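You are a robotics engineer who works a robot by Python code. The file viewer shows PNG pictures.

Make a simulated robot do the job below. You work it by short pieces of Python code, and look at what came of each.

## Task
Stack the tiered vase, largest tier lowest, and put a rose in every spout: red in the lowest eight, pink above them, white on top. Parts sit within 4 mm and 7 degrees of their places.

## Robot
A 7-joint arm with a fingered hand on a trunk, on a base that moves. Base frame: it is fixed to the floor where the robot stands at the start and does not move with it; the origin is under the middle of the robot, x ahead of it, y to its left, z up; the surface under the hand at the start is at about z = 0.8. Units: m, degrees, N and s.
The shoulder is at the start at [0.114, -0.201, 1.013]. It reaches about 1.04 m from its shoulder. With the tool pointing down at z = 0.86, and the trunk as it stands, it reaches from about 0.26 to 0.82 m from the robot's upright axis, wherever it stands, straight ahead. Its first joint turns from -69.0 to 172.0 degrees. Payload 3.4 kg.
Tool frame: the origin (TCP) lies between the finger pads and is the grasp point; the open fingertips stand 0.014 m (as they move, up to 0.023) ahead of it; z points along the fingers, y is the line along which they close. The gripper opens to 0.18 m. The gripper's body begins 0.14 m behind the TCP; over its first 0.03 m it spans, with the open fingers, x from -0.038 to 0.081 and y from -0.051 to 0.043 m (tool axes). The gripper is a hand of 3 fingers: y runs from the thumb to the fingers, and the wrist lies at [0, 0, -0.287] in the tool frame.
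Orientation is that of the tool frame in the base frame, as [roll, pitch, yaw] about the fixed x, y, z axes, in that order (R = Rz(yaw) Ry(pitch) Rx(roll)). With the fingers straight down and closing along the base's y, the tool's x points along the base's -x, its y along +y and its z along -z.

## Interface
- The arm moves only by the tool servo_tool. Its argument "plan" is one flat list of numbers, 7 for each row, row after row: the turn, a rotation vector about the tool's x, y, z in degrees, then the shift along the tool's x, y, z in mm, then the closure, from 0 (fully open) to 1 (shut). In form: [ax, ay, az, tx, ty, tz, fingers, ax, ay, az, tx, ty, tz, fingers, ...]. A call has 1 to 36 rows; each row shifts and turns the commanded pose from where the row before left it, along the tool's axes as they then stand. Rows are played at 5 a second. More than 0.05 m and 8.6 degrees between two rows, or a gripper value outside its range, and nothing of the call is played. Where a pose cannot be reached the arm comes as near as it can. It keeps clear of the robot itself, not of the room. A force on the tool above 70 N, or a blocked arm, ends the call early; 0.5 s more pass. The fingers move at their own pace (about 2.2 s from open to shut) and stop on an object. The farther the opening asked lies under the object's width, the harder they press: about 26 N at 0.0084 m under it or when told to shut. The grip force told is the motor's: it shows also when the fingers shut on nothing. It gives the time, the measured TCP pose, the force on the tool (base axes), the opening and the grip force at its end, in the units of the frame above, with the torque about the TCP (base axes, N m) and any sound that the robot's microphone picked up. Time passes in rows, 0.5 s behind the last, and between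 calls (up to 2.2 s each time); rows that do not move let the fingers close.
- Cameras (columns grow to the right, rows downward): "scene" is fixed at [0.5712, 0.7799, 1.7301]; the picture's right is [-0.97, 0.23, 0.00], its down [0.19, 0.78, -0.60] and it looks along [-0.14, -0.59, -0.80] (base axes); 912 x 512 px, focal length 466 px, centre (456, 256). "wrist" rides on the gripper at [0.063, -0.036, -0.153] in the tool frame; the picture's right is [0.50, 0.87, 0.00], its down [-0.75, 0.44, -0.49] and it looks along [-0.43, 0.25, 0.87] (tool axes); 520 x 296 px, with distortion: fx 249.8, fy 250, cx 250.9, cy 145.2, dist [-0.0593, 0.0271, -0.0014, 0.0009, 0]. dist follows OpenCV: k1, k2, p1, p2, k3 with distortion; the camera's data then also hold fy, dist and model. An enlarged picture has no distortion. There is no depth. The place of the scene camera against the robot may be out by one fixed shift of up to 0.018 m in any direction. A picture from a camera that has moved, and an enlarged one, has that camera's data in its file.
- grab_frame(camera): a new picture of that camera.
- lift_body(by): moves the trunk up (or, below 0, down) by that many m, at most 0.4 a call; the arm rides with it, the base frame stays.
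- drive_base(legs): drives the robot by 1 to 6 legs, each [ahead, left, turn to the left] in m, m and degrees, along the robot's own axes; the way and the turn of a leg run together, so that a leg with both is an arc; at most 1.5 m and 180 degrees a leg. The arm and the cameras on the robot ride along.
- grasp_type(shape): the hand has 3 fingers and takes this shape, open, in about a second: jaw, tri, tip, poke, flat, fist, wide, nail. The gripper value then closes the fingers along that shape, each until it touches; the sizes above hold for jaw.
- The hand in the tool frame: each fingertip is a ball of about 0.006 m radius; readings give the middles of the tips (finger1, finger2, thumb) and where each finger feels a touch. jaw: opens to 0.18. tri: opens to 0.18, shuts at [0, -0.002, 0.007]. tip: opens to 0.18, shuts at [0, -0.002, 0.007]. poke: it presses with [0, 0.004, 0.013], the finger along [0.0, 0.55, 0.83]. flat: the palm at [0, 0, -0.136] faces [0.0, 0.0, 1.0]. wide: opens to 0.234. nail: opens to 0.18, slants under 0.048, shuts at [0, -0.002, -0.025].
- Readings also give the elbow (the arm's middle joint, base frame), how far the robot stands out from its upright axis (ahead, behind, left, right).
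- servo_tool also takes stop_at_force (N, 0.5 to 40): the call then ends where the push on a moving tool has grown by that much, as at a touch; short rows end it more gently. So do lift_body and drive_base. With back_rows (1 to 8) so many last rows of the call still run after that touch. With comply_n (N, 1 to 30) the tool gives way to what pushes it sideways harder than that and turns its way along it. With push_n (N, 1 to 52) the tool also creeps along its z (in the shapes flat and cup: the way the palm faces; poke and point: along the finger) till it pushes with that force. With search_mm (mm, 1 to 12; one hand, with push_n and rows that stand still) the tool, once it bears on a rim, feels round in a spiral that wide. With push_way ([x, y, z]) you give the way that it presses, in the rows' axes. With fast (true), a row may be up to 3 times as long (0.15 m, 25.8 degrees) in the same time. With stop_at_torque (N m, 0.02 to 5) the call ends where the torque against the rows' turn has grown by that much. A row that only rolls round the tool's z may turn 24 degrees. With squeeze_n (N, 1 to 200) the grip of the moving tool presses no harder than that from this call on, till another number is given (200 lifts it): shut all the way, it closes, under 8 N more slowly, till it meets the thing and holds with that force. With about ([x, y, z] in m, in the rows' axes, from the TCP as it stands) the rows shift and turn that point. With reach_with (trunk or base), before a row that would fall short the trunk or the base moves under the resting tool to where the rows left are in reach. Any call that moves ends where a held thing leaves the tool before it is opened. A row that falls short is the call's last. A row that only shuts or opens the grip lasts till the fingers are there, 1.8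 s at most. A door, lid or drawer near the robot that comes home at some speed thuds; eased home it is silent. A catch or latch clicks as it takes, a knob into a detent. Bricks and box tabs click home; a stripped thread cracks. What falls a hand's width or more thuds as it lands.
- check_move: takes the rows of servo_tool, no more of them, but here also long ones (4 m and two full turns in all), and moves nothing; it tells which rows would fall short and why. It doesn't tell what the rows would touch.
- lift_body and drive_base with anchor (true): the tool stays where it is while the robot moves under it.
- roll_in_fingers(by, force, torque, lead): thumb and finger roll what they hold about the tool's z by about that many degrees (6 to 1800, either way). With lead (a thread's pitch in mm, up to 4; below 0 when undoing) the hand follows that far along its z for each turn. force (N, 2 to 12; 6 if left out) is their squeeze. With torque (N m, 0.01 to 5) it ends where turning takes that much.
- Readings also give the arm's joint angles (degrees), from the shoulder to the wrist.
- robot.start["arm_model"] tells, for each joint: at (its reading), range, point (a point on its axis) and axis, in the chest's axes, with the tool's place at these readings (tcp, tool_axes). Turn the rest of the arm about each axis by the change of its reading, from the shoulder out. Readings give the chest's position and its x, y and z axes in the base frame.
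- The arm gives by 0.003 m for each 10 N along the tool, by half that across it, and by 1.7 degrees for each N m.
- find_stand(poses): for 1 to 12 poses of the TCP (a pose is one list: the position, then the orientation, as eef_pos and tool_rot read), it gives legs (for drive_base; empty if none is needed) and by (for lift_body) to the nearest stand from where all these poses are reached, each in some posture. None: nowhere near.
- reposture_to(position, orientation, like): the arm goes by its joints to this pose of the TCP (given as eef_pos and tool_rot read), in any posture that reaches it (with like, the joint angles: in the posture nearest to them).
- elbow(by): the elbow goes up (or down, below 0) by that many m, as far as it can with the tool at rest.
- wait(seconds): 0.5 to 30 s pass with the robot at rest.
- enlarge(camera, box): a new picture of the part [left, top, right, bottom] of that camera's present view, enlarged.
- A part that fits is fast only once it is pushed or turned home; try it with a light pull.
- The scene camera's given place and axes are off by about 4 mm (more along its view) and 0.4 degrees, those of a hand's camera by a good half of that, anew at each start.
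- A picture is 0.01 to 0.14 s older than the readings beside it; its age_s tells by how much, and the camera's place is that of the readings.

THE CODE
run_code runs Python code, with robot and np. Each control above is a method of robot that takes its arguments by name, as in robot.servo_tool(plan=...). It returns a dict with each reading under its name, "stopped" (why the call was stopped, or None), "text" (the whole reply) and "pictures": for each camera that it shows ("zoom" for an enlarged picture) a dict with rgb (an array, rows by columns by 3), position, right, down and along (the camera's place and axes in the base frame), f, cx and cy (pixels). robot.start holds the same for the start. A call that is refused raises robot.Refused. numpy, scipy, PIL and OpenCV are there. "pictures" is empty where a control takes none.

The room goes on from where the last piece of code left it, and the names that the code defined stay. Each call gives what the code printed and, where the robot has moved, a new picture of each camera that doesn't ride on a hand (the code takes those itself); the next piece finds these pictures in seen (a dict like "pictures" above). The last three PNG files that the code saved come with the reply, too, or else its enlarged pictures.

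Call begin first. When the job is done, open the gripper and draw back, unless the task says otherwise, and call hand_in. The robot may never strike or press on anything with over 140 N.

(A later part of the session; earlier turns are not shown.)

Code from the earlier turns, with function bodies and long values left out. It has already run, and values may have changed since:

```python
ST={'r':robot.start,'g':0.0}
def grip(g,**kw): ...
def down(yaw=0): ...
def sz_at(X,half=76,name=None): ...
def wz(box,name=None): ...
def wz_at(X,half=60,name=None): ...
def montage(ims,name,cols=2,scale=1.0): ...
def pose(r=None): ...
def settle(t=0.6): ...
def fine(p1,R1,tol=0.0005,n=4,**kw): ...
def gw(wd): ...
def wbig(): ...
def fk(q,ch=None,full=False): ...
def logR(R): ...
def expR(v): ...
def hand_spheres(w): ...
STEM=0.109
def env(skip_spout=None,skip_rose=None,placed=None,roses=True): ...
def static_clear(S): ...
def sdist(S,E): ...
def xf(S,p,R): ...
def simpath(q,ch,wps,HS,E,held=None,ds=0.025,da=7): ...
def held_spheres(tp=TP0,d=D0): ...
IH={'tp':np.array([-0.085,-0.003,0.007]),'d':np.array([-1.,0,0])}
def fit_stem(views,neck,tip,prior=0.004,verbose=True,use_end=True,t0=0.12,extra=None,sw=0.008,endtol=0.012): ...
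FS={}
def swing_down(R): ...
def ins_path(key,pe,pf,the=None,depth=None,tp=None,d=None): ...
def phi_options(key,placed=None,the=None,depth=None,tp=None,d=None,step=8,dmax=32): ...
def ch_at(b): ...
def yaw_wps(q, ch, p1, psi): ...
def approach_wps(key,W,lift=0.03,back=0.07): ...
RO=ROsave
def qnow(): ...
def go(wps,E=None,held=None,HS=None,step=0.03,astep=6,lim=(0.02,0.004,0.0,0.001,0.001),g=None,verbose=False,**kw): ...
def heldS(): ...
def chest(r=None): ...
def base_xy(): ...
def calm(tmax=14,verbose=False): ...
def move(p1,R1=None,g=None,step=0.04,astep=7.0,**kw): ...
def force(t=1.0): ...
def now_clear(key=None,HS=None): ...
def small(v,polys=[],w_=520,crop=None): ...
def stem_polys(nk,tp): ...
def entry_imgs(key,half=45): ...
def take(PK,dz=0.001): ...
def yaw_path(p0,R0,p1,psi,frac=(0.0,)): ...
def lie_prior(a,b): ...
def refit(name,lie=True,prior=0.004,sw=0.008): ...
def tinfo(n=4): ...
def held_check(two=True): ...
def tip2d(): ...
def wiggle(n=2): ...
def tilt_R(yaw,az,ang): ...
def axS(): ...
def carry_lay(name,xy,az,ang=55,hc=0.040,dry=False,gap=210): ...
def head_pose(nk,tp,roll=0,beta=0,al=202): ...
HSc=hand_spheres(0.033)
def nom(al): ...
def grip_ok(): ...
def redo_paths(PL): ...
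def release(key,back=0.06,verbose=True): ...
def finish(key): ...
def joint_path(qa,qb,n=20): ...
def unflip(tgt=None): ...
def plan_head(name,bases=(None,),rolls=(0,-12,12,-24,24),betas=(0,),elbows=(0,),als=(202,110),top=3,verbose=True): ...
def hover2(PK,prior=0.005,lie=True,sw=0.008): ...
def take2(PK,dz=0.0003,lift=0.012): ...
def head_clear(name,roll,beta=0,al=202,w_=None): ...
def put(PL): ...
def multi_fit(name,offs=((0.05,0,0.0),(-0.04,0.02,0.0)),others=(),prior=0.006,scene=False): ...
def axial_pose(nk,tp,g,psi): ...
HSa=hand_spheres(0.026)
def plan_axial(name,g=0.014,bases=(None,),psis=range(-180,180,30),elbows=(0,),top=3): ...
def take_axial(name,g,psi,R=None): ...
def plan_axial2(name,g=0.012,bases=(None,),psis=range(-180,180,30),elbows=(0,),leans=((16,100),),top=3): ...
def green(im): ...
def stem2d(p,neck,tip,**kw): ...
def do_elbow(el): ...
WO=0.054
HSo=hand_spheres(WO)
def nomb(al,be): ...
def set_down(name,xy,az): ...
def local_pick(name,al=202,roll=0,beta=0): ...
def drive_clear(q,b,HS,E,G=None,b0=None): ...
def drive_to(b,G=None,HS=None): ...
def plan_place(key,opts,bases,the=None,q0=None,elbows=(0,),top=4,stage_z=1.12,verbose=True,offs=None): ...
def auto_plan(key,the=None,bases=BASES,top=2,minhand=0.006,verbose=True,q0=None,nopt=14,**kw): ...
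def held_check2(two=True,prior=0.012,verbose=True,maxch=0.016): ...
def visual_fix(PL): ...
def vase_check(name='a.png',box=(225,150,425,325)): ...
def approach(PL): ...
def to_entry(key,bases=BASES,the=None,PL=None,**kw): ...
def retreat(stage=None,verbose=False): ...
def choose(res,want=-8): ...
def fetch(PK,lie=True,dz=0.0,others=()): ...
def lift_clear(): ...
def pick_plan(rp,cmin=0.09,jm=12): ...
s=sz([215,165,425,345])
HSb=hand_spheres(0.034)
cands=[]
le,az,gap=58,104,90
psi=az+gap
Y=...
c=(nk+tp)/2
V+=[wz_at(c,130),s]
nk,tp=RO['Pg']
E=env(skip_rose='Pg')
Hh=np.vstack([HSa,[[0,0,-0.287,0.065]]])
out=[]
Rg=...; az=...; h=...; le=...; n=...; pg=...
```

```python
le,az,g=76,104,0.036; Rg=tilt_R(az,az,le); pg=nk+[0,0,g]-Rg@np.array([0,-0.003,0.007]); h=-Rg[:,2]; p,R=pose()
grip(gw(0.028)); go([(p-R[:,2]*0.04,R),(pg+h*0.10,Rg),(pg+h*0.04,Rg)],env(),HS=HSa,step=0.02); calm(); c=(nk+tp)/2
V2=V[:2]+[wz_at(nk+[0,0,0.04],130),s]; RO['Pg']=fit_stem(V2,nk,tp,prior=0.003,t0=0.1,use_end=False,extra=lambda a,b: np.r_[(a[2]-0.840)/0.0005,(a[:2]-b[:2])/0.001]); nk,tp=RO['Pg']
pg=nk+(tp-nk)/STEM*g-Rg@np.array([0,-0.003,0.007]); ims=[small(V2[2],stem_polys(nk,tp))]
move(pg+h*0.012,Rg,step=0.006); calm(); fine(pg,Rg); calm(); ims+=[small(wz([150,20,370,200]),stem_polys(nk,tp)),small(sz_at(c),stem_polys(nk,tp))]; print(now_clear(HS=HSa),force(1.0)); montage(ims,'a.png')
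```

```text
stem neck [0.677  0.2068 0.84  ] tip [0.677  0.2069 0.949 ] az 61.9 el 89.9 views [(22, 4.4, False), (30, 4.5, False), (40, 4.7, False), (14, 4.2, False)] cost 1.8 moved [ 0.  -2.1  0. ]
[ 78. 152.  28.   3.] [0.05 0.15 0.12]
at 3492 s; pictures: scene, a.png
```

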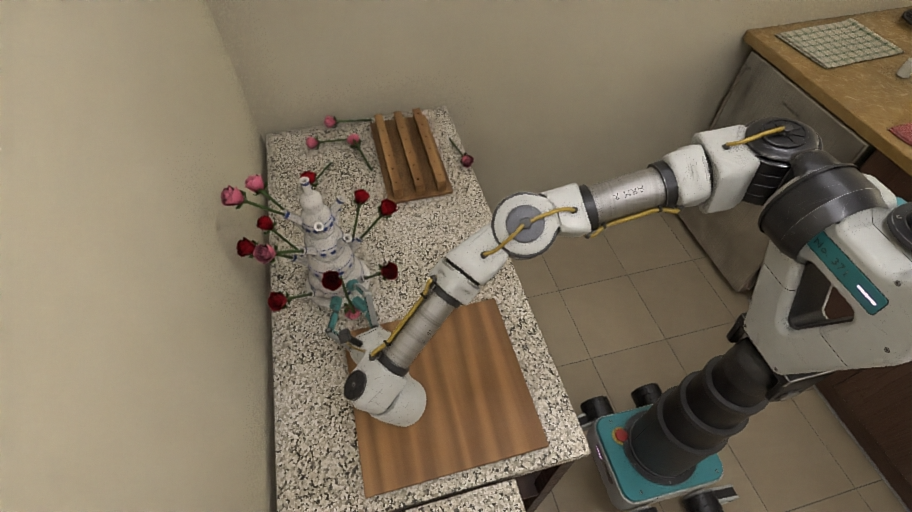

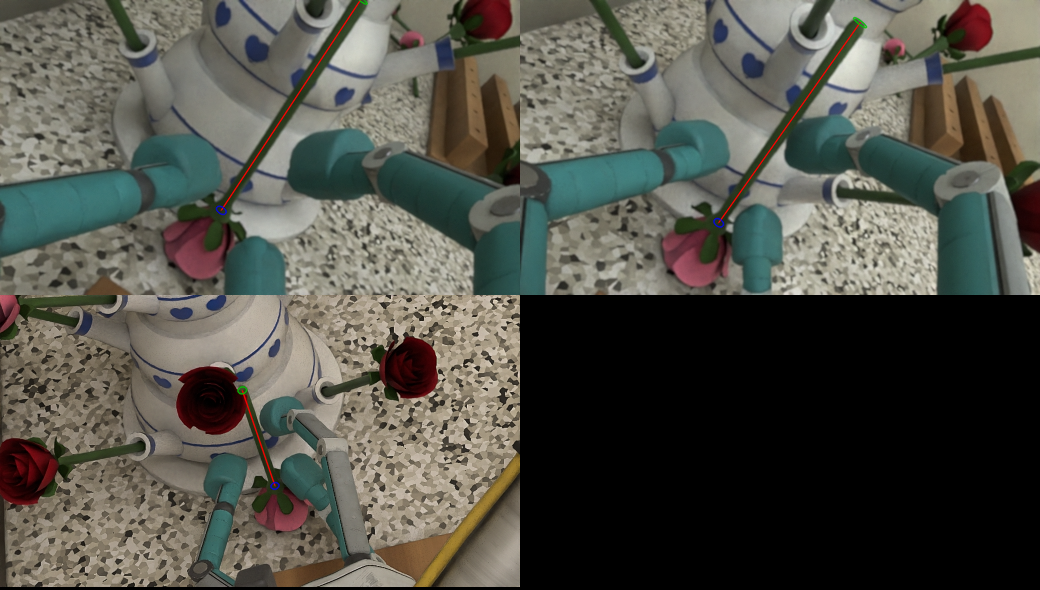

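```python
grip(1.0,squeeze_n=4); T=tinfo(3); p,R=pose(); E=env(skip_rose='Pg')
if not np.isnan(T[2]).any():
    r=move(p+[-0.006,0.008,0.012],R,step=0.003); tinfo(2)
    if not r['stopped']:
        go([(np.array([p[0]-0.077,p[1]+0.163,p[2]+0.012]),R)],E,HS=HSa,step=0.012); calm(); tinfo(2)
montage([small(wz([150,20,370,200]),[]),small(sz_at(pose()[0]),[])],'a.png')
```

```text
tips [[5.2, 3.3, 6.7], [-6.4, 4.3, 6.5], [-0.5, -10.9, 7.2]] touch [[4.9, -0.3, 6.7], [-5.0, -0.5, 7.8], [0.1, -6.7, 7.5]] w 0.0068 gf 4.3
 tips [[5.6, 2.9, 6.7], [-7.0, 3.8, 8.0], [-0.7, -11.1, 7.0]] touch [[5.3, -1.2, 7.1], [-6.0, 0.0, 7.4], [0.0, -7.1, 8.1]] w 0.0057 gf 4.0
 tips [[5.6, 2.9, 6.7], [-7.0, 3.8, 8.0], [-0.7, -11.1, 7.0]] touch [[4.5, -0.8, 6.8], [-5.6, -0.1, 8.2], [-0.0, -7.0, 7.9]] w 0.0057 gf 4.1
at 3506 s; pictures: scene, a.png
```

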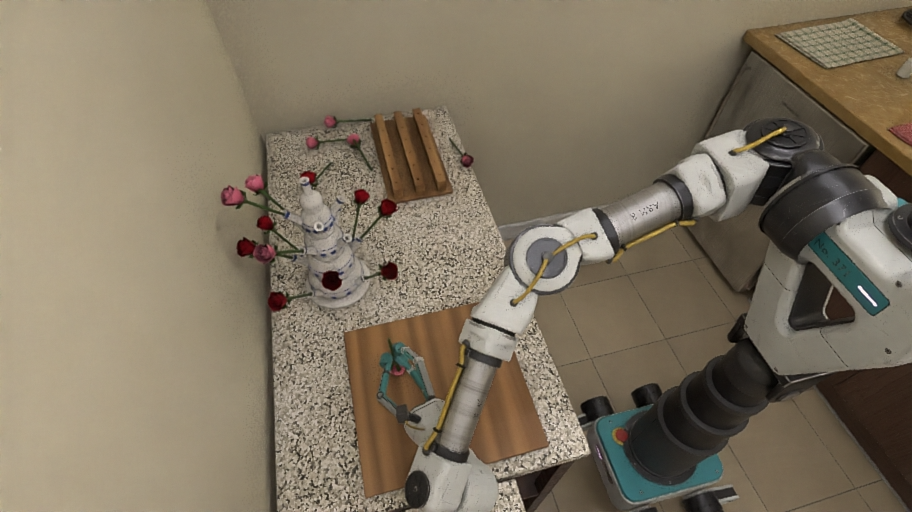

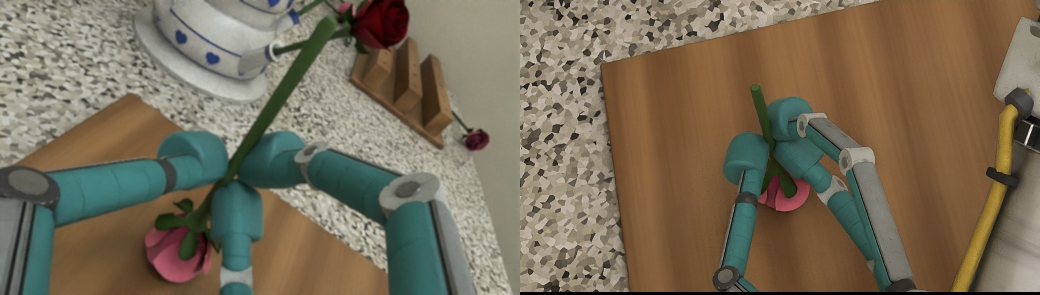

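```python
p,R=pose(); move(p-[0,0,0.004],R,step=0.0015,stop_at_force=1.5); calm(); grip(gw(0.03),squeeze_n=8); settle(1.5); p,R=pose(); g_=p+R@np.array([0,-0.003,0.007])
RO['Pg']=(np.r_[g_[:2],0.8475],np.r_[g_[:2],0.9565]); move(p-R[:,2]*0.035+[0,0,0.01],R,step=0.008); calm()
ims=refit('Pg',lie=False,prior=0.005); montage(ims,'a.png'); nk,tp=RO['Pg']
p,R=pose(); go([(p+[0,0,0.13],R)],env(),HS=HSa); go([(np.r_[tp[:2],1.0],down(swing_down(R)+40))],env(),HS=HSa); calm(); print(qnow()); ims+=refit('Pg',lie=False,prior=0.003); montage(ims,'a.png')
```

```text
stem neck [0.6004 0.3688 0.8488] tip [0.6007 0.3682 0.9578] az -63.3 el 89.7 views [(39, 4.7, True), (33, 4.5, False)] cost 0.5 moved [ 0.5 -0.6  1.3]
[ 103.3   35.2 -105.2   66.3  -78.4   86.2  -24.5]
stem neck [0.6003 0.3673 0.8468] tip [0.6013 0.3651 0.9558] az -65.1 el 88.7 views [(10, 4.0, True), (34, 4.5, False)] cost 2.1 moved [ 0.6 -3.1 -2.1]
at 3528 s; pictures: scene, a.png
```

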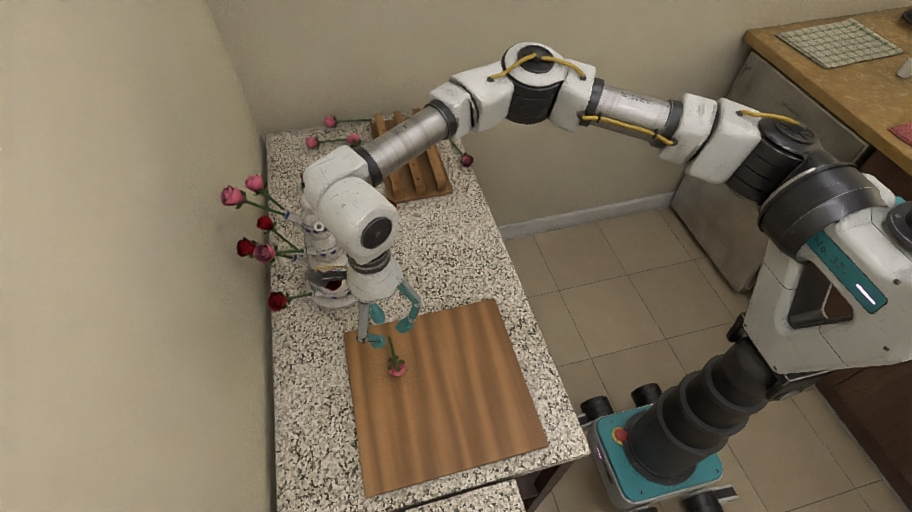

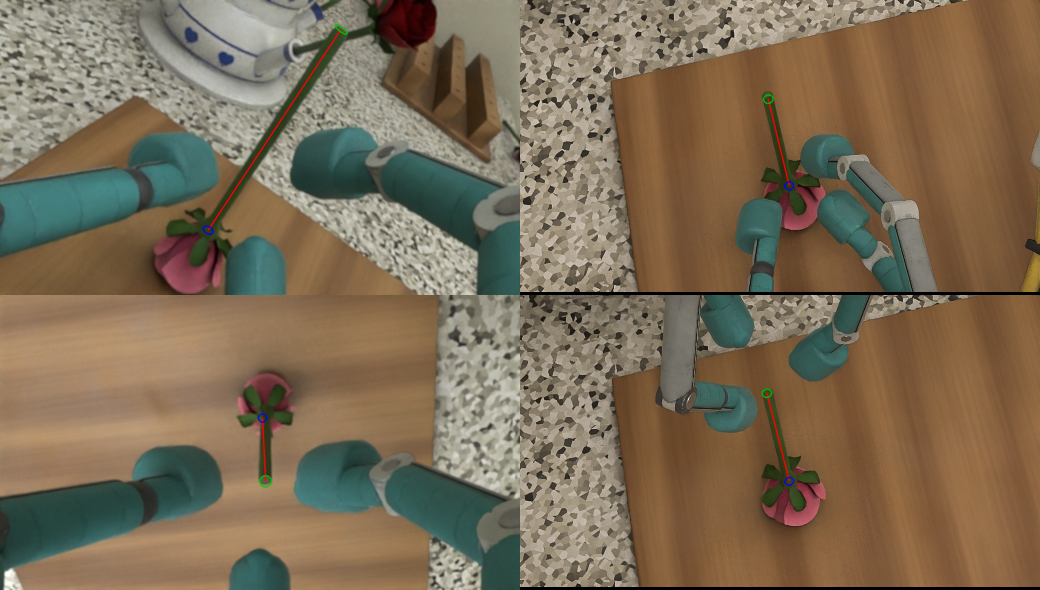

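```python
RO['Pg']=(np.array([0.6005,0.368,0.8475]),np.array([0.6005,0.368,0.9565])); psi=swing_down(pose()[1]); pg,Rg=axial_pose(*RO['Pg'],0.012,psi)
r=simpath(qnow(),chest(),[(pg,Rg)],HSa,env(skip_rose='Pg')); print((r['c']*1000).round(0)); assert r['ok'] and r['c'][[0,3]].min()>0.02
ims=take_axial('Pg',0.012,psi); RO.pop('Pg')
p,R=pose(); go([(p+[0,0,0.04],R),(np.array([0.42,0.40,0.95]),down(170))],env(),axS(),step=0.025); drive_to((-0.15,0.4),G=axS(),HS=HSc); tinfo(2); print(pose()[0])
for az in (-155,-170,-140):
    print(az,end=''); b=carry_lay('Pg',np.array([0.47,0.05]),az,hc=0.042,dry=True)
```

```text
[  88.  168.   45.   59. 1000.]
 calm after 14.4
 tips [[6.4, 2.7, 7.2], [-6.4, 2.7, 7.9], [-0.1, -6.0, 6.2]] touch [[3.1, 2.3, 6.9], [-3.1, 1.9, 6.8], [0.4, -2.3, 6.3]] w 0.0024 gf 8.1
[ 0.31 -0.02 -0.26]
 tips [[5.9, 2.5, 7.0], [-6.1, 2.6, 8.4], [0.1, -6.9, 7.2]] touch [[2.8, 1.7, 6.8], [-2.8, 2.2, 7.0], [0.2, -2.0, 7.0]] w 0.002 gf 8.0
 base [-0.1484, 0.407, 0.3] None
 tips [[6.2, 3.9, 7.1], [-6.1, 2.6, 8.4], [-0.3, -6.1, 6.5]] touch [[2.6, 2.5, 6.8], [-2.9, 2.0, 7.1], [0.5, -2.3, 7.0]] w 0.0013 gf 8.2
[0.3263 0.2433 0.9513]
-155 lay c [127. 346.  36.   9.  15.] jm 0 [   3.   77.  -33.   97.  -61.   10. -172.]
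-170 lay c [171. 342.  36.  13.  15.] jm 2 [  75.   81. -102.  113. -162.   24.  -49.]
-140
at 3585 s; pictures: scene, 4399_zoom.png, 4400_zoom.png
```

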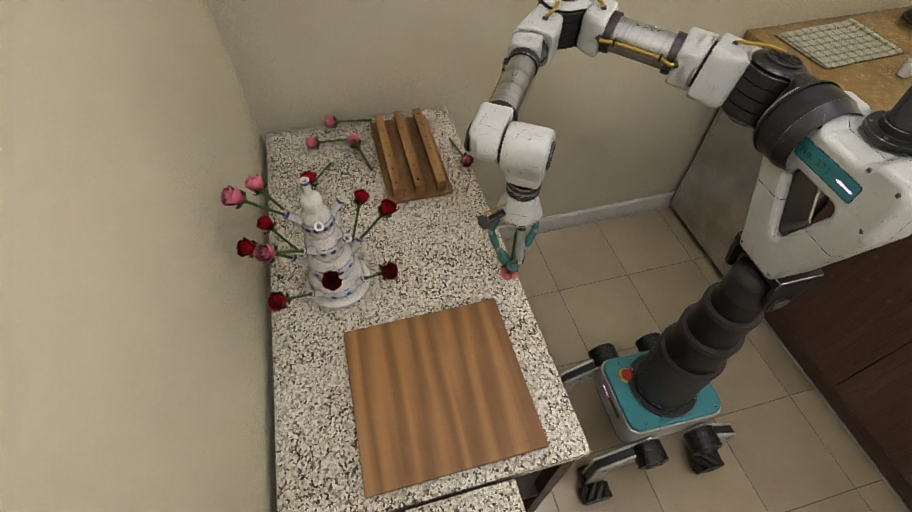

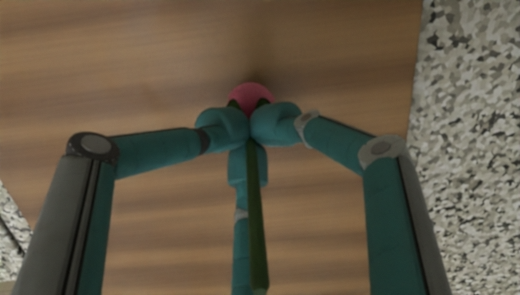

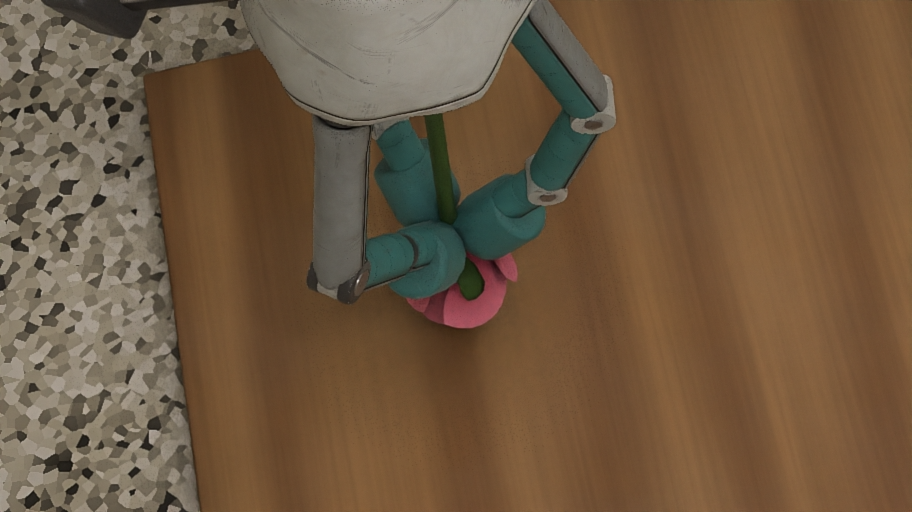

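```python
for xy in ([0.46,-0.02],[0.44,0.0]):
  for az in (150,125,-170):
    for gap in (90,210):
        print(xy,az,gap,end=''); b=carry_lay('Pg',np.array(xy),az,ang=50,hc=0.042,dry=True,gap=gap)
        if b is None: print()
```

```text
[0.46, -0.02] 150 90 lay c [185. 362.  39.  54.  15.] jm 7 [  91.   66. -116.  116. -157.   69.  104.]
[0.46, -0.02] 150 210 lay c [186. 328.  39.  78.  15.] jm 7 [  89.   67. -114.  116. -157.   70.  -17.]
[0.46, -0.02] 125 90 lay c [146. 372.  39.  60.  15.] jm 24 [  95.   47. -122.  102. -140.   86.  125.]
[0.46, -0.02] 125 210 lay c [147. 319.  39.  61.  15.] jm 23 [  94.   48. -120.  102. -141.   87.    4.]
[0.46, -0.02] -170 90 lay c [189. 347.  39.  49.  15.] jm 32 [  83.   86. -110.  101. -120.   13.   27.]
[0.46, -0.02] -170 210 lay c [189. 354.  39.  56.  15.] jm 31 [  81.   86. -108.  101. -120.   13.  -93.]
[0.44, 0.0] 150 90 lay c [189. 381.  39.  63.  15.] jm 6 [  91.   65. -116.  120. -158.   74.  107.]
[0.44, 0.0] 150 210 lay c [189. 347.  39.  82.  15.] jm 6 [  89.   66. -114.  120. -158.   74.  -14.]
[0.44, 0.0] 125 90 lay c [171. 391.  39.  70.  15.] jm 24 [  95.   46. -121.  106. -140.   89.  128.]
[0.44, 0.0] 125 210 lay c [171. 338.  39.  70.  15.] jm 23 [  93.   47. -119.  106. -141.   90.    7.]
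[0.44, 0.0] -170 90 lay c [192. 367.  39.  56.  15.] jm 30 [  85.   88. -112.  108. -134.   17.   41.]
[0.44, 0.0] -170 210 lay c [191. 373.  39.  61.  15.] jm 30 [  83.   88. -110.  108. -134.   17.  -79.]
at 3585 s; pictures: none, as the robot has not moved
```

```python
ims=carry_lay('Pg',np.array([0.45,-0.03]),125,ang=52,hc=0.042); nk,tp=RO['Pg']
s=sz_at((nk+tp)/2); montage(ims,'a.png')
```

```text
lay c [155. 329.  38.  73.  15.] jm 20 [  93.   49. -120.  105. -144.   89.    5.]
 tips [[7.1, 4.6, 8.2], [-6.3, 3.4, 6.4], [-0.2, -4.7, 7.4]] touch [[3.0, 2.6, 6.8], [-2.2, 3.6, 6.8], [0.4, -1.2, 7.3]] w 0.0016 gf 7.6
  >> heard: thud
stem neck [ 0.4246 -0.0043  0.8155] tip [0.3484 0.0726 0.8031] az 134.7 el -6.5 views [(29, 5.1, False), (38, 4.7, False)] cost 2.6 moved [-25.7  -5.8   0.1]
at 3620 s; pictures: scene, a.png
```

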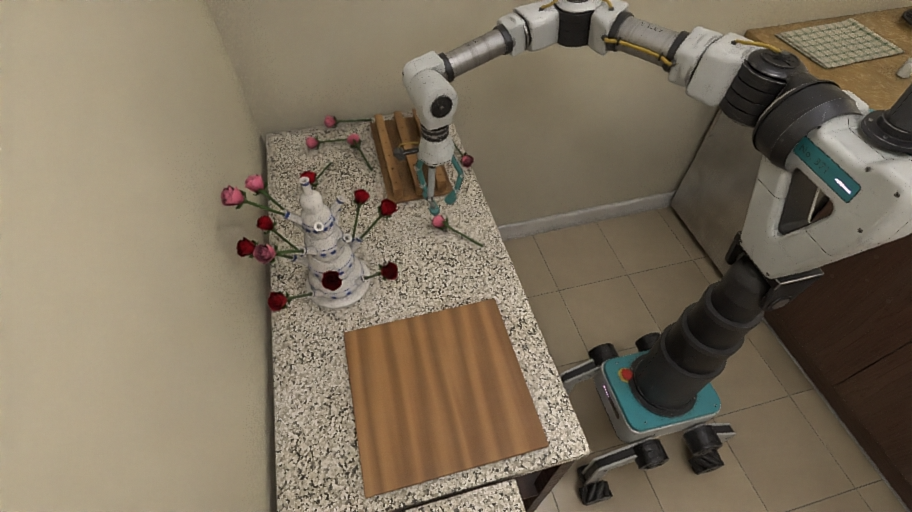

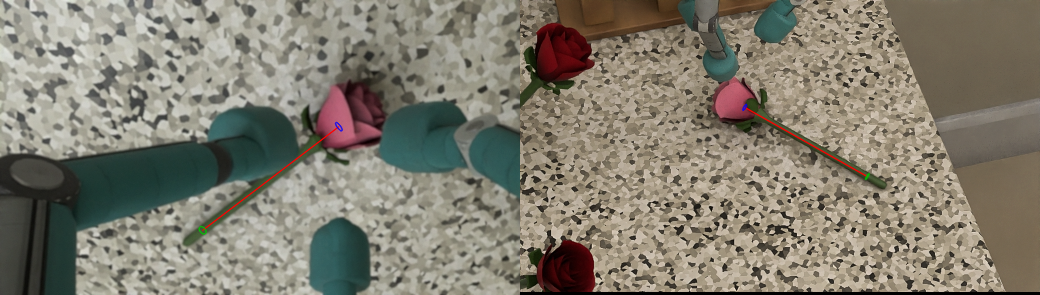

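```python
nk,tp=RO['Pg']; d=(tp-nk)/STEM; d[2]=0; RO['Pg']=(nk+d*0.014,tp+d*0.014); refit('Pg',prior=0.008)
def local_pick(name,al=202,roll=0,beta=0,dz=-0.001):
    PK=dict(name=name,roll=roll,beta=beta,al=al); nk,tp=RO[name]; pg,Rg=head_pose(nk,tp,roll,beta,al)
    grip(gw(WO),squeeze_n=6); go([(pg-Rg[:,2]*0.055,Rg)],env(skip_rose=name),HS=HSo); calm(); ims=refit(name)
    if FS['n']<2 or FS['ends']<1 or FS['cost']>5: montage(ims,'a.png'); raise RuntimeError('fit doubtful')
    return ims+take2(PK,dz=dz)
ims=local_pick('Pg',beta=-5); tinfo(6); montage(ims,'a.png')
```

```text
stem neck [0.4144 0.0071 0.8152] tip [0.3379 0.0838 0.8028] az 134.9 el -6.5 views [(31, 5.1, True), (40, 4.7, True)] cost 0.5 moved [-0.7  1.3 -0.3]
stem neck [0.415  0.0079 0.8157] tip [0.3385 0.0845 0.8031] az 135.0 el -6.7 views [(40, 5.0, True), (40, 4.7, True)] cost 2.5 moved [0.5 0.7 0.2]
 tips [[20.7, 12.4, 7.3], [-17.9, 10.3, 6.1], [-0.1, -21.7, 6.7]] touch [[17.3, 9.9, 7.0], [-14.4, 9.4, 8.0], [-1.4, -18.6, 7.0]] w 0.0332 gf 4.2
 tips [[21.4, 11.8, 7.4], [-17.8, 10.6, 8.7], [-0.1, -21.7, 6.7]] touch [[16.2, 11.0, 7.7], [-13.8, 9.7, 7.8], [-1.0, -17.0, 7.2]] w 0.0323 gf 4.4
 in hand tip [-121.1  -46.4   17.9] d [-0.932 -0.352  0.084] centre [ 1.4 -0.1  6.8] change [0.2 3.4 0.5] 2 2 0.8
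 tips [[21.2, 11.6, 6.8], [-17.7, 10.3, 8.1], [-0.1, -21.7, 6.7]] touch [[16.4, 10.6, 7.2], [-13.8, 9.3, 7.8], [-1.0, -17.2, 7.3]] w 0.0335 gf 4.2
at 3657 s; pictures: scene, a.png
```

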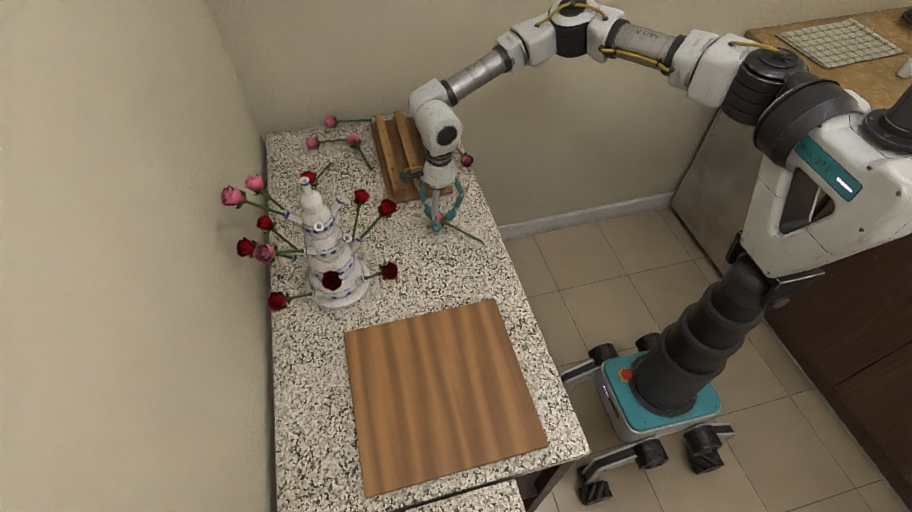

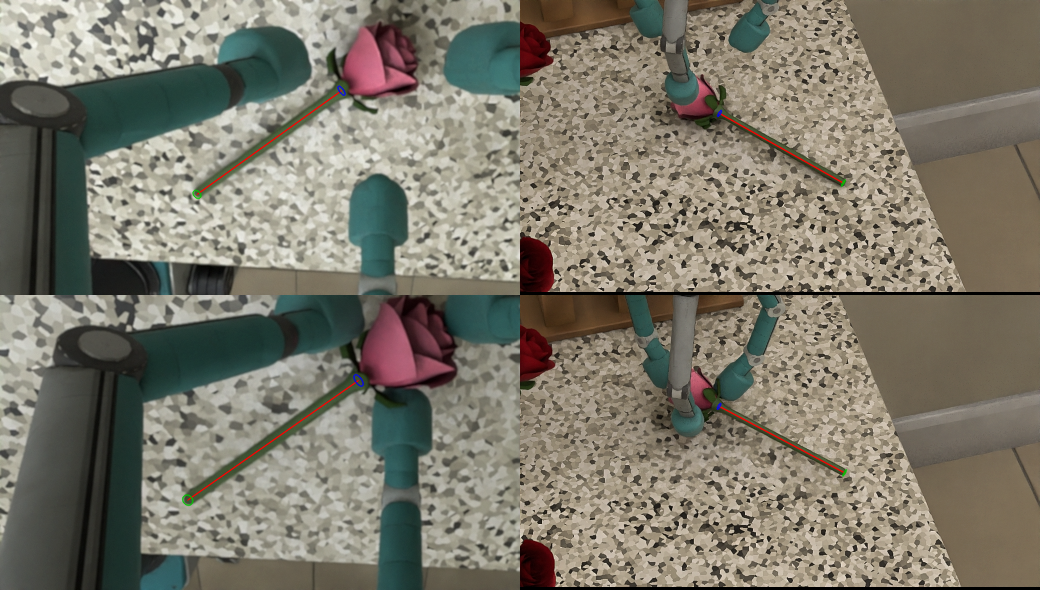

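```python
def grip_ok():
    T=tinfo(2); tp_=np.array(ST['r']['fingertips']); w_=ST['r']['gripper_width']
    if not (0.029<w_<0.04) or np.isnan(T).any() or T[:,2].min()<0.003 or T[:,2].max()>0.0105: raise RuntimeError('grip doubtful')
def best_plan(key,bases,the=None,minh=0.012,n=12):
    o=[x for x in phi_options(key,the=the,dmax=0) if x[0]>minh and abs(x[2])<=104]
    rp=plan_place(key,[(x[1],x[2]) for x in o[:n]],bases,the=the,top=0,stage_z=1.08)
    for r in rp: r['s2']=r['sc']+0.1*min(r['c'][0],0.10)+0.15*min(r['far'],0.05)
    rp.sort(key=lambda r:-r['s2'])
    for r in rp[:3]: pick_plan([r])
    return rp[0]
RO.pop('Pg'); lift_clear(); key=(3,1); PL=best_plan(key,[None,(-0.1,0.15),(-0.2,0.15),(-0.15,0.25),(0,0.2),(-0.1,0.3)])
to_entry(key,PL=PL); visual_fix(PL); ims=PL['ims']+entry_imgs(key); montage(ims,'a.png')
```

```text
lift c [154. 352.  72.  64.  60.] jm 24
use phi 88 base [-0.1   0.15] via 1 c [ 78. 253. 218.  32.  34.] far 48 jm 18 q [  86.   55. -104.  100. -114.  -13. -134.]
use phi 96 base [-0.2   0.15] via 1 c [ 89. 254. 203.  37.  27.] far 47 jm 19 q [  69.   46.  -80.   86. -137.   -9. -119.]
use phi 88 base [0.  0.2] via 1 c [ 98. 253. 218.  32.  36.] far 49 jm 11 q [  74.   72.  -92.  117. -123.  -10. -133.]
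 base [-0.102, 0.1507, -0.3] None
 tips [[20.6, 11.7, 7.4], [-18.1, 9.8, 7.2], [-0.1, -21.7, 6.7]] touch [[16.0, 10.0, 6.6], [-13.6, 9.4, 7.9], [-0.8, -17.8, 7.6]] w 0.0331 gf 4.3
 tips [[21.5, 11.3, 7.5], [-18.2, 10.2, 7.8], [-0.1, -21.7, 6.7]] touch [[16.0, 10.4, 7.2], [-13.6, 8.8, 8.2], [-1.2, -16.8, 8.0]] w 0.0323 gf 4.2
 in hand tip [-122.   -46.1   22.3] d [-0.931 -0.346  0.118] centre [ 0.4 -0.6  6.8] change [-0.8  0.3  4.4] 2 1 0.7
 in hand tip [-122.   -46.1   22.9] d [-0.93  -0.347  0.122] centre [ 0.2 -0.4  6.9] change [-0.1  0.   0.5] 1 1 0.2
 clear [153. 273. 250.  69.] q [  65.    46.7  -73.1  100.  -113.7    7.3 -144.9]
 in hand tip [-121.1  -44.1   21.6] d [-0.933 -0.342  0.114] centre [1.6 0.9 6.6] change [ 1.   2.  -1.2] 2 2 6.3
 mouth shift (array([-1.2,  0.5]), 0.44)
at 3721 s; pictures: scene, a.png
```

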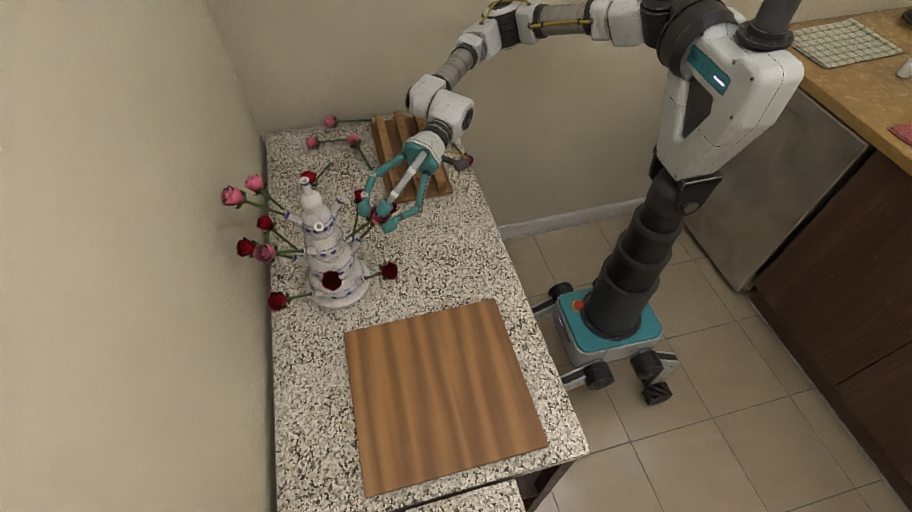

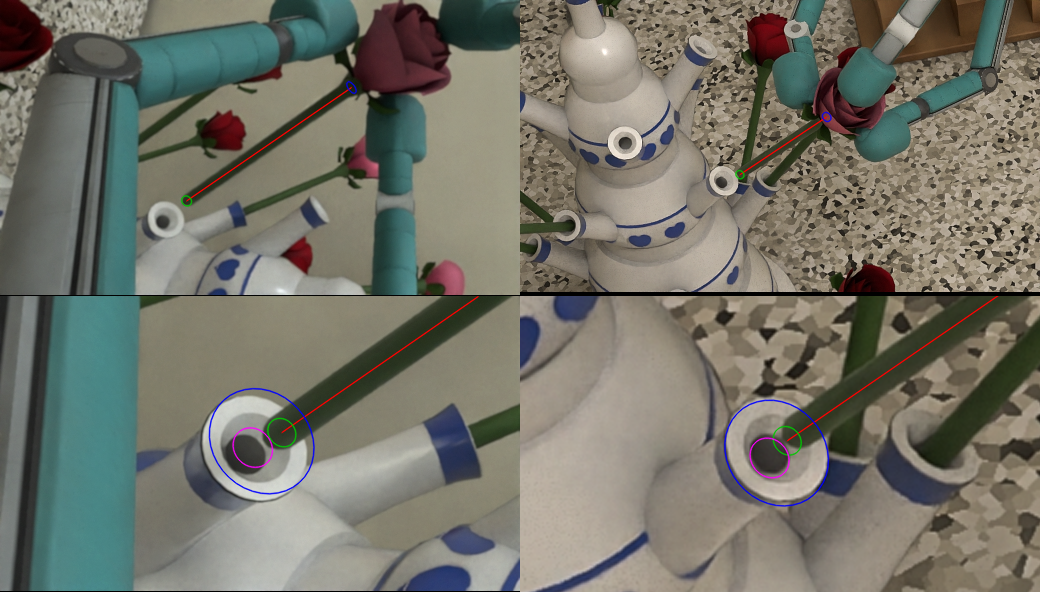

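```python
if put(PL):
    PK=choose(plan_head('Ph',bases=((-0.15,0.35),(-0.2,0.3),(-0.1,0.4),(-0.25,0.25)),rolls=(0,8,-8),betas=(0,-5),als=(202,108),top=0),want=-5)
```

```text
bottom at 34.2 axial 1.92 lateral 0.61 clear [140. 252. 219.  32.]
 placed: views 2 off axis 21.5 deg tilt 35.3
 retreat c [  75.  313.  244.   54. 1000.] jm 23
Ph s2 12 al 108 roll 0 beta -5 base [-0.25  0.25] c [165. 253.  11. 220.] jm 27 q [  87.   63. -111.   68.  -80.   67. -115.]
Ph s2 12 al 108 roll 0 beta -5 base [-0.2  0.3] c [181. 253.  11. 220.] jm 26 q [  89.   71. -113.   73.  -81.   66. -119.]
Ph s2 12 al 108 roll 0 beta -5 base [-0.15  0.35] c [181. 253.  11. 220.] jm 25 q [  91.   79. -116.   75.  -81.   65. -125.]
at 3763 s; pictures: scene, a.png
```

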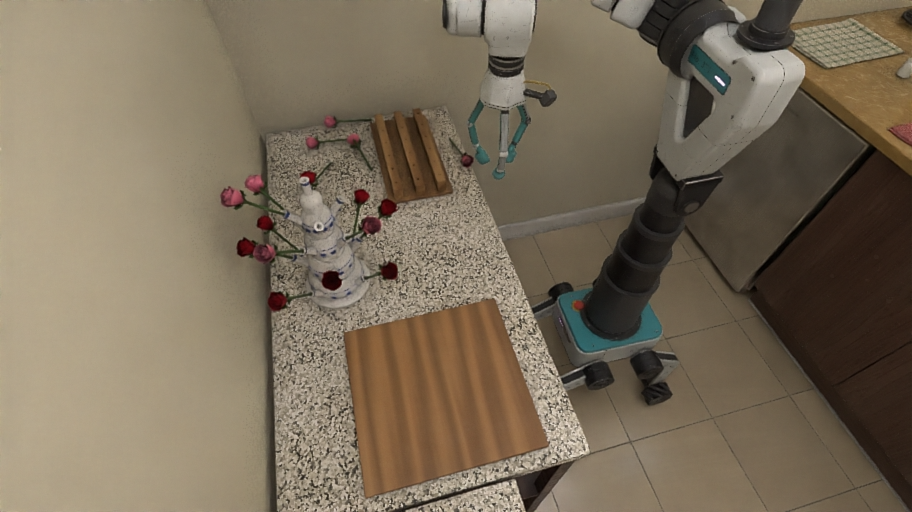

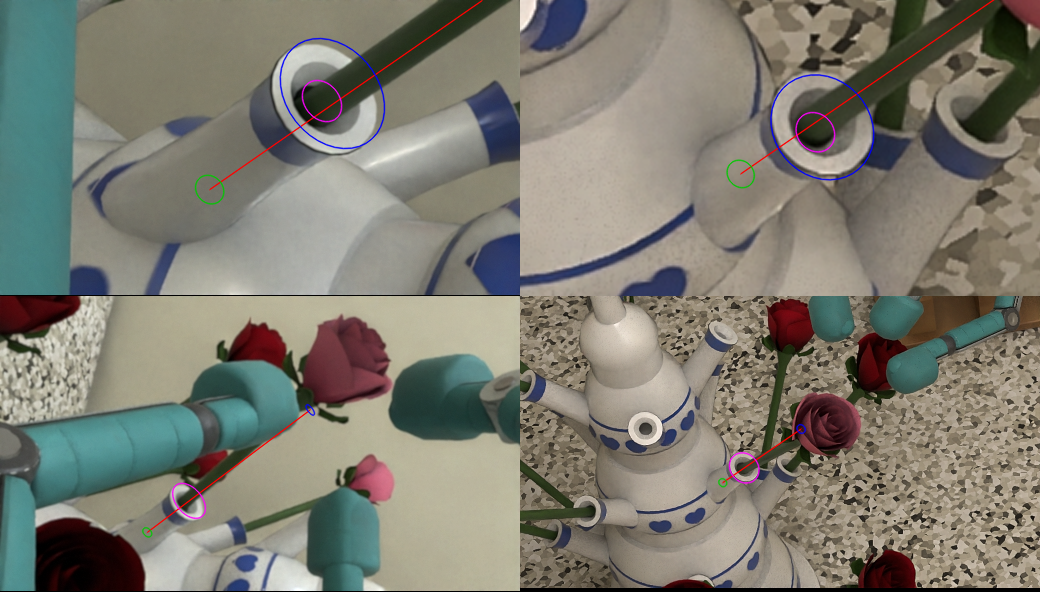

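```python
def unwind(tgt=0):
    p,R=pose(); dp=qnow()[6]-tgt; n=int(abs(dp)/60)+1; psi=swing_down(R)
    if abs(dp)>30: go([(p,down(psi+dp*(i+1)/n)) for i in range(n)],env(),HS=HSc)
unwind(); print(qnow())
PK=choose(plan_head('Ph',bases=((-0.15,0.35),(-0.2,0.3),(-0.1,0.4),(-0.25,0.25),(-0.2,0.42)),rolls=(0,6,-6),betas=(0,-5),als=(202,),top=0),want=-5)
```

```text
[ 122.1   32.2 -110.5  107.1  -66.4   80.3   -3.4]
Ph s2 14 al 202 roll 0 beta 0 base [-0.2   0.42] c [159. 240.   9. 220.] jm 8 q [  95.   65. -138.   45.  -49.   66.  115.]
Ph s2 14 al 202 roll 6 beta 0 base [-0.2   0.42] c [166. 246.   7. 212.] jm 8 q [  91.   59. -137.   37.  -48.   73.  114.]
Ph s2 14 al 202 roll -6 beta 0 base [-0.2   0.42] c [153. 235.   7. 228.] jm 8 q [  98.   70. -139.   52.  -48.   59.  114.]
at 3772 s; pictures: scene
```

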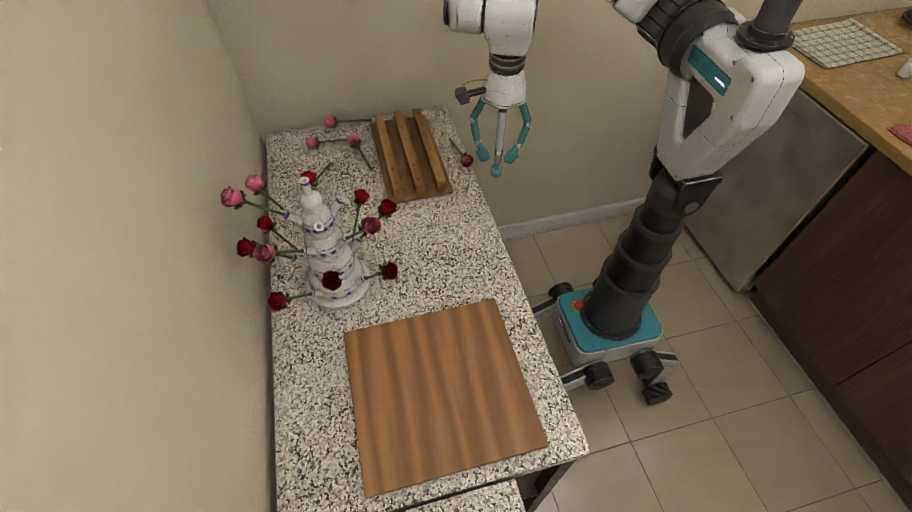

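```python
ims=hover2(PK); ims+=refit('Ph'); print(head_clear('Ph',PK['roll'],PK['beta'],PK['al']),qnow()); montage(ims,'a.png')
```

```text
base [-0.1981, 0.4159, -0.6] None
stem neck [ 0.306  -0.244   0.8153] tip [ 0.325  -0.3506  0.8031] az -79.9 el -6.5 views [(40, 5.2, True), (19, 4.8, False)] cost 1.5 moved [ 0.2 -6.5 -0.2]
stem neck [ 0.306  -0.2441  0.8153] tip [ 0.325  -0.3507  0.803 ] az -79.9 el -6.5 views [(40, 5.1, True), (18, 4.8, False)] cost 0.3 moved [ 0.  -0.2 -0. ]
{'wall': 239, 'table': 8, 'vase': 308} [  95.5   71.  -119.4   50.3  -66.2   75.7  121.1]
at 3809 s; pictures: scene, a.png
```

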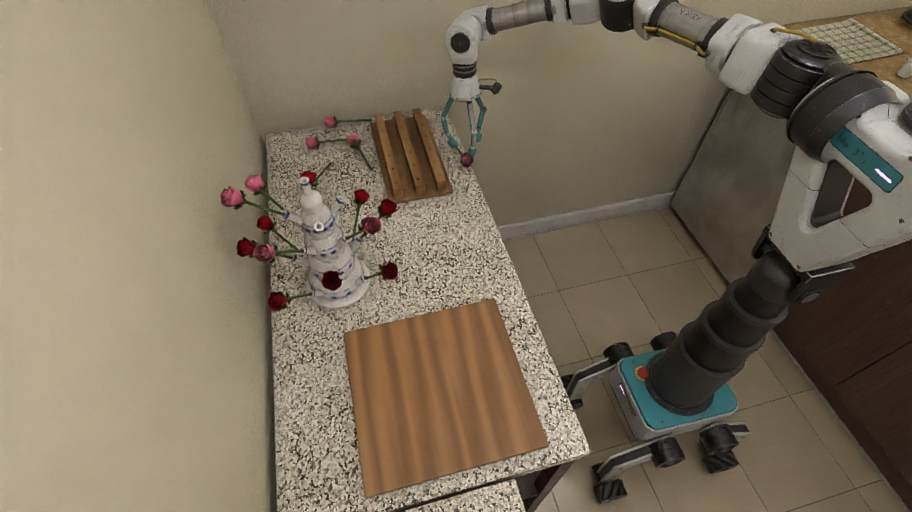

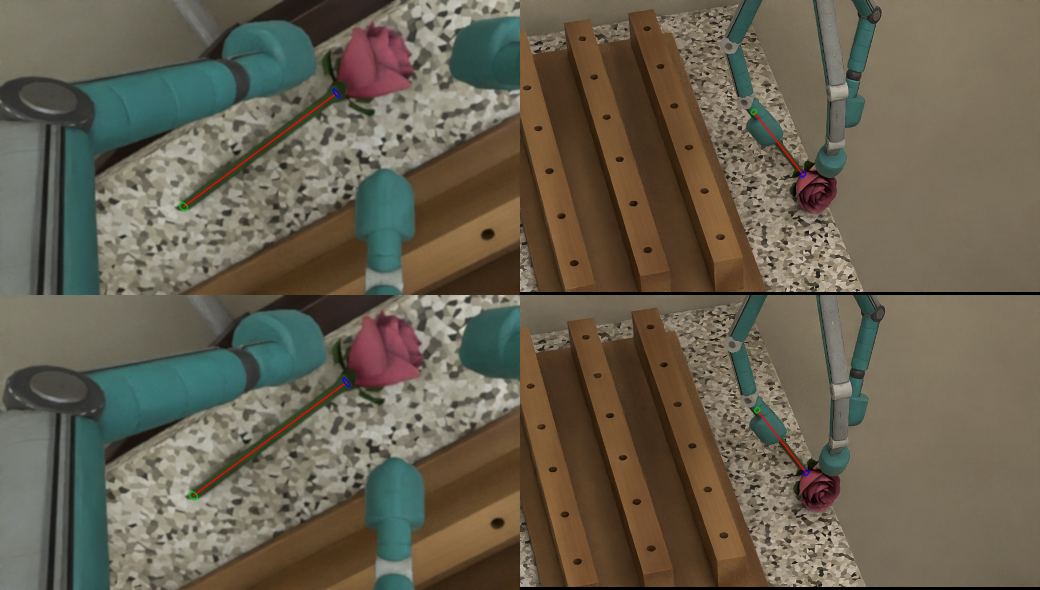

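```python
ims=take2(PK,dz=-0.0007); montage(ims,'a.png')
```

```text
tips [[19.3, 11.0, 6.6], [-18.6, 12.1, 7.1], [0.7, -19.9, 6.2]] touch [[15.0, 9.2, 7.0], [-16.0, 9.6, 7.6], [-0.9, -16.0, 5.7]] w 0.0308 gf 6.3
 tips [[19.3, 11.0, 6.6], [-18.6, 12.1, 7.1], [0.7, -19.9, 6.2]] touch [[15.2, 10.2, 7.0], [-15.9, 10.1, 7.0], [-1.2, -16.2, 6.1]] w 0.0304 gf 5.8
 in hand tip [-123.8  -43.7    6.4] d [-0.941 -0.339 -0.   ] centre [-0.1  0.9  6.4] change [-1.4  5.4 -0.5] 2 1 0.6
at 3833 s; pictures: scene, a.png
```

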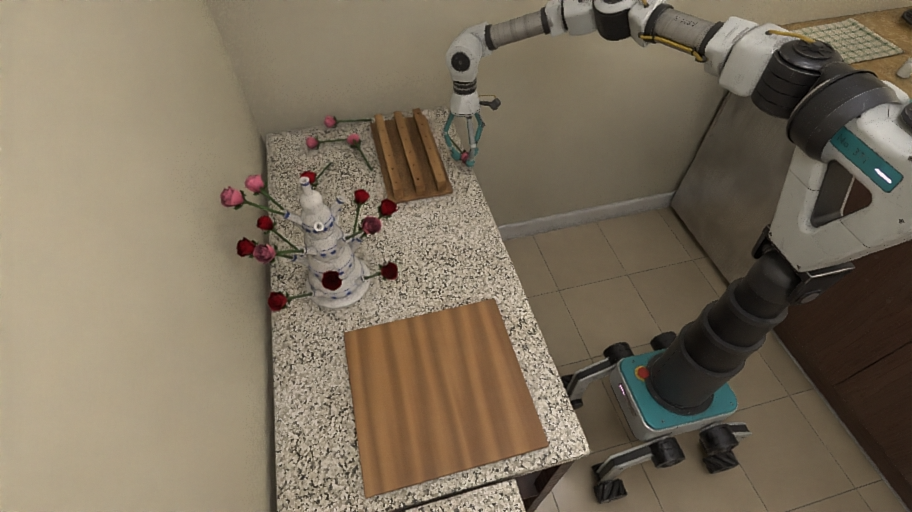

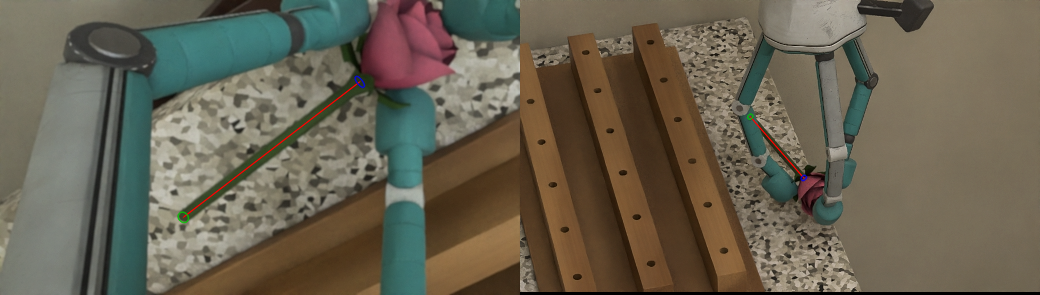

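```python
RO.pop('Ph'); p,R=pose(); psi=swing_down(R)
go([(p+[0.01,0,0.08],R),(np.array([0.39,0.05,1.04]),down(psi+60))],env(),heldS(),step=0.025); calm(); grip_ok(); print(qnow())
def plan_place(key,opts,bases,the=None,q0=None,elbows=(0,),top=4,stage_z=1.08,verbose=True,offs=None):
    q0=np.array(ST['r']['joint angles'] if q0 is None else q0,float); E=env(key); G=held_spheres(IH['tp'],IH['d']); res=[]; ch0=chest(); b0=base_xy()
    for pe,pf in opts:
        W=ins_path(key,pe,pf,the); psi=swing_down(W[0][1]); A_=approach_wps(key,W)
        for b in bases:
          b=b0 if b is None else np.array(b); ch=ch_at(b)
          for of in ((0.37,-0.25),(0.37,-0.05)):
            S0_=np.array([of[0]-0.5*(b[0]-b0[0]),b0[1]+of[1],stage_z])
            for Y in yaw_wps(q0,ch0,S0_,psi):
                r0=simpath(q0,ch0,Y,HSc,E,G,ds=0.05,da=15)
                if not r0['ok']: continue
                q=r0['q']
                for via in (None,1):
                    AA=A_
                    if via:
                        pa,Ra=A_[0]; ps=fk(q,ch)[0]; AA=[(np.r_[(ps[:2]*0.6+pa[:2]*0.4),max(pa[2]+0.03,1.2)],Ra@expR(logR(Ra.T@Y[-1][1])*0.3))]+A_
                    r=simpath(q,ch,AA,HSc,E,G,ds=0.03,da=8)
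                    if not r['ok']: continue
                    r2=simpath(r['q'],ch,W+[(W[-1][0]-W[-1][1][:,2]*0.06,W[-1][1])],HSc,E,None)
                    if not r2['ok']: continue
                    c=np.minimum(r['c'],r2['c']); jm=min(r['jm'],r2['jm'],r0['jm']+8); dc=drive_clear(q,b,HSo,E,G)
                    far=r['C'][:max(1,len(r['C'])-5)].min()
                    sc=min(c[0]-0.02,c[1],c[2]-0.005,c[3],c[4]+0.003,r0['c'].min()-0.015,jm*0.002,dc-0.03,far-0.008)+0.05*min(c[0],0.06)+0.0001*min(jm,20)-0.006*np.linalg.norm(b-b0)-0.001*bool(via)-0.00005*abs(pe-pf)-0.004*(r2['q'][1]>80)
                    if dc>0.04: res.append(dict(sc=sc,pe=pe,pf=pf,b=b,el=0,Y=Y,A=AA,W=W,c=c,c2=r2['c'],jm=jm,q=r2['q'],key=key,the=the,of=of,via=via,far=far))
                    if far>0.04: break
    res.sort(key=lambda r:-r['sc']); return res
key=(3,2); o=phi_options(key,dmax=0); print(' '.join('%d:%d'%(x[2],x[0]*1000) for x in sorted(o,key=lambda x:x[2]) if x[0]>0.001))
PL=best_plan(key,[None,(-0.15,0.3),(-0.05,0.45),(-0.15,0.55),(-0.05,0.6),(-0.05,0.3),(-0.05,0.15)],minh=0.008)
```

```text
tips [[19.3, 11.0, 6.6], [-18.6, 12.1, 7.1], [0.7, -19.9, 6.2]] touch [[15.0, 9.8, 7.2], [-16.2, 10.1, 8.0], [-0.4, -15.6, 6.0]] w 0.0305 gf 6.2
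[ 110.8   55.2 -112.5   76.5  -78.3   86.6  106.3]
-112:27 -104:24 -96:14 -88:5 -64:4 -56:10 -48:18 -40:13 -32:5 -24:4 -16:9 -8:1 8:1 112:12
use phi -56 base [-0.15  0.3 ] via None c [ 75. 222. 237.  15.  11.] far 42 jm 13 q [ 107.    5. -126.   60. -121.   99.   40.]
use phi -56 base [-0.2   0.42] via 1 c [ 75. 222. 237.  15.  11.] far 32 jm 13 q [ 105.   14. -126.   54. -127.   89.   33.]
use phi -56 base [-0.2   0.42] via None c [ 75. 222. 237.  15.  11.] far 22 jm 19 q [ 105.   14. -127.   54. -127.   89.   33.]
at 3844 s; pictures: scene
```

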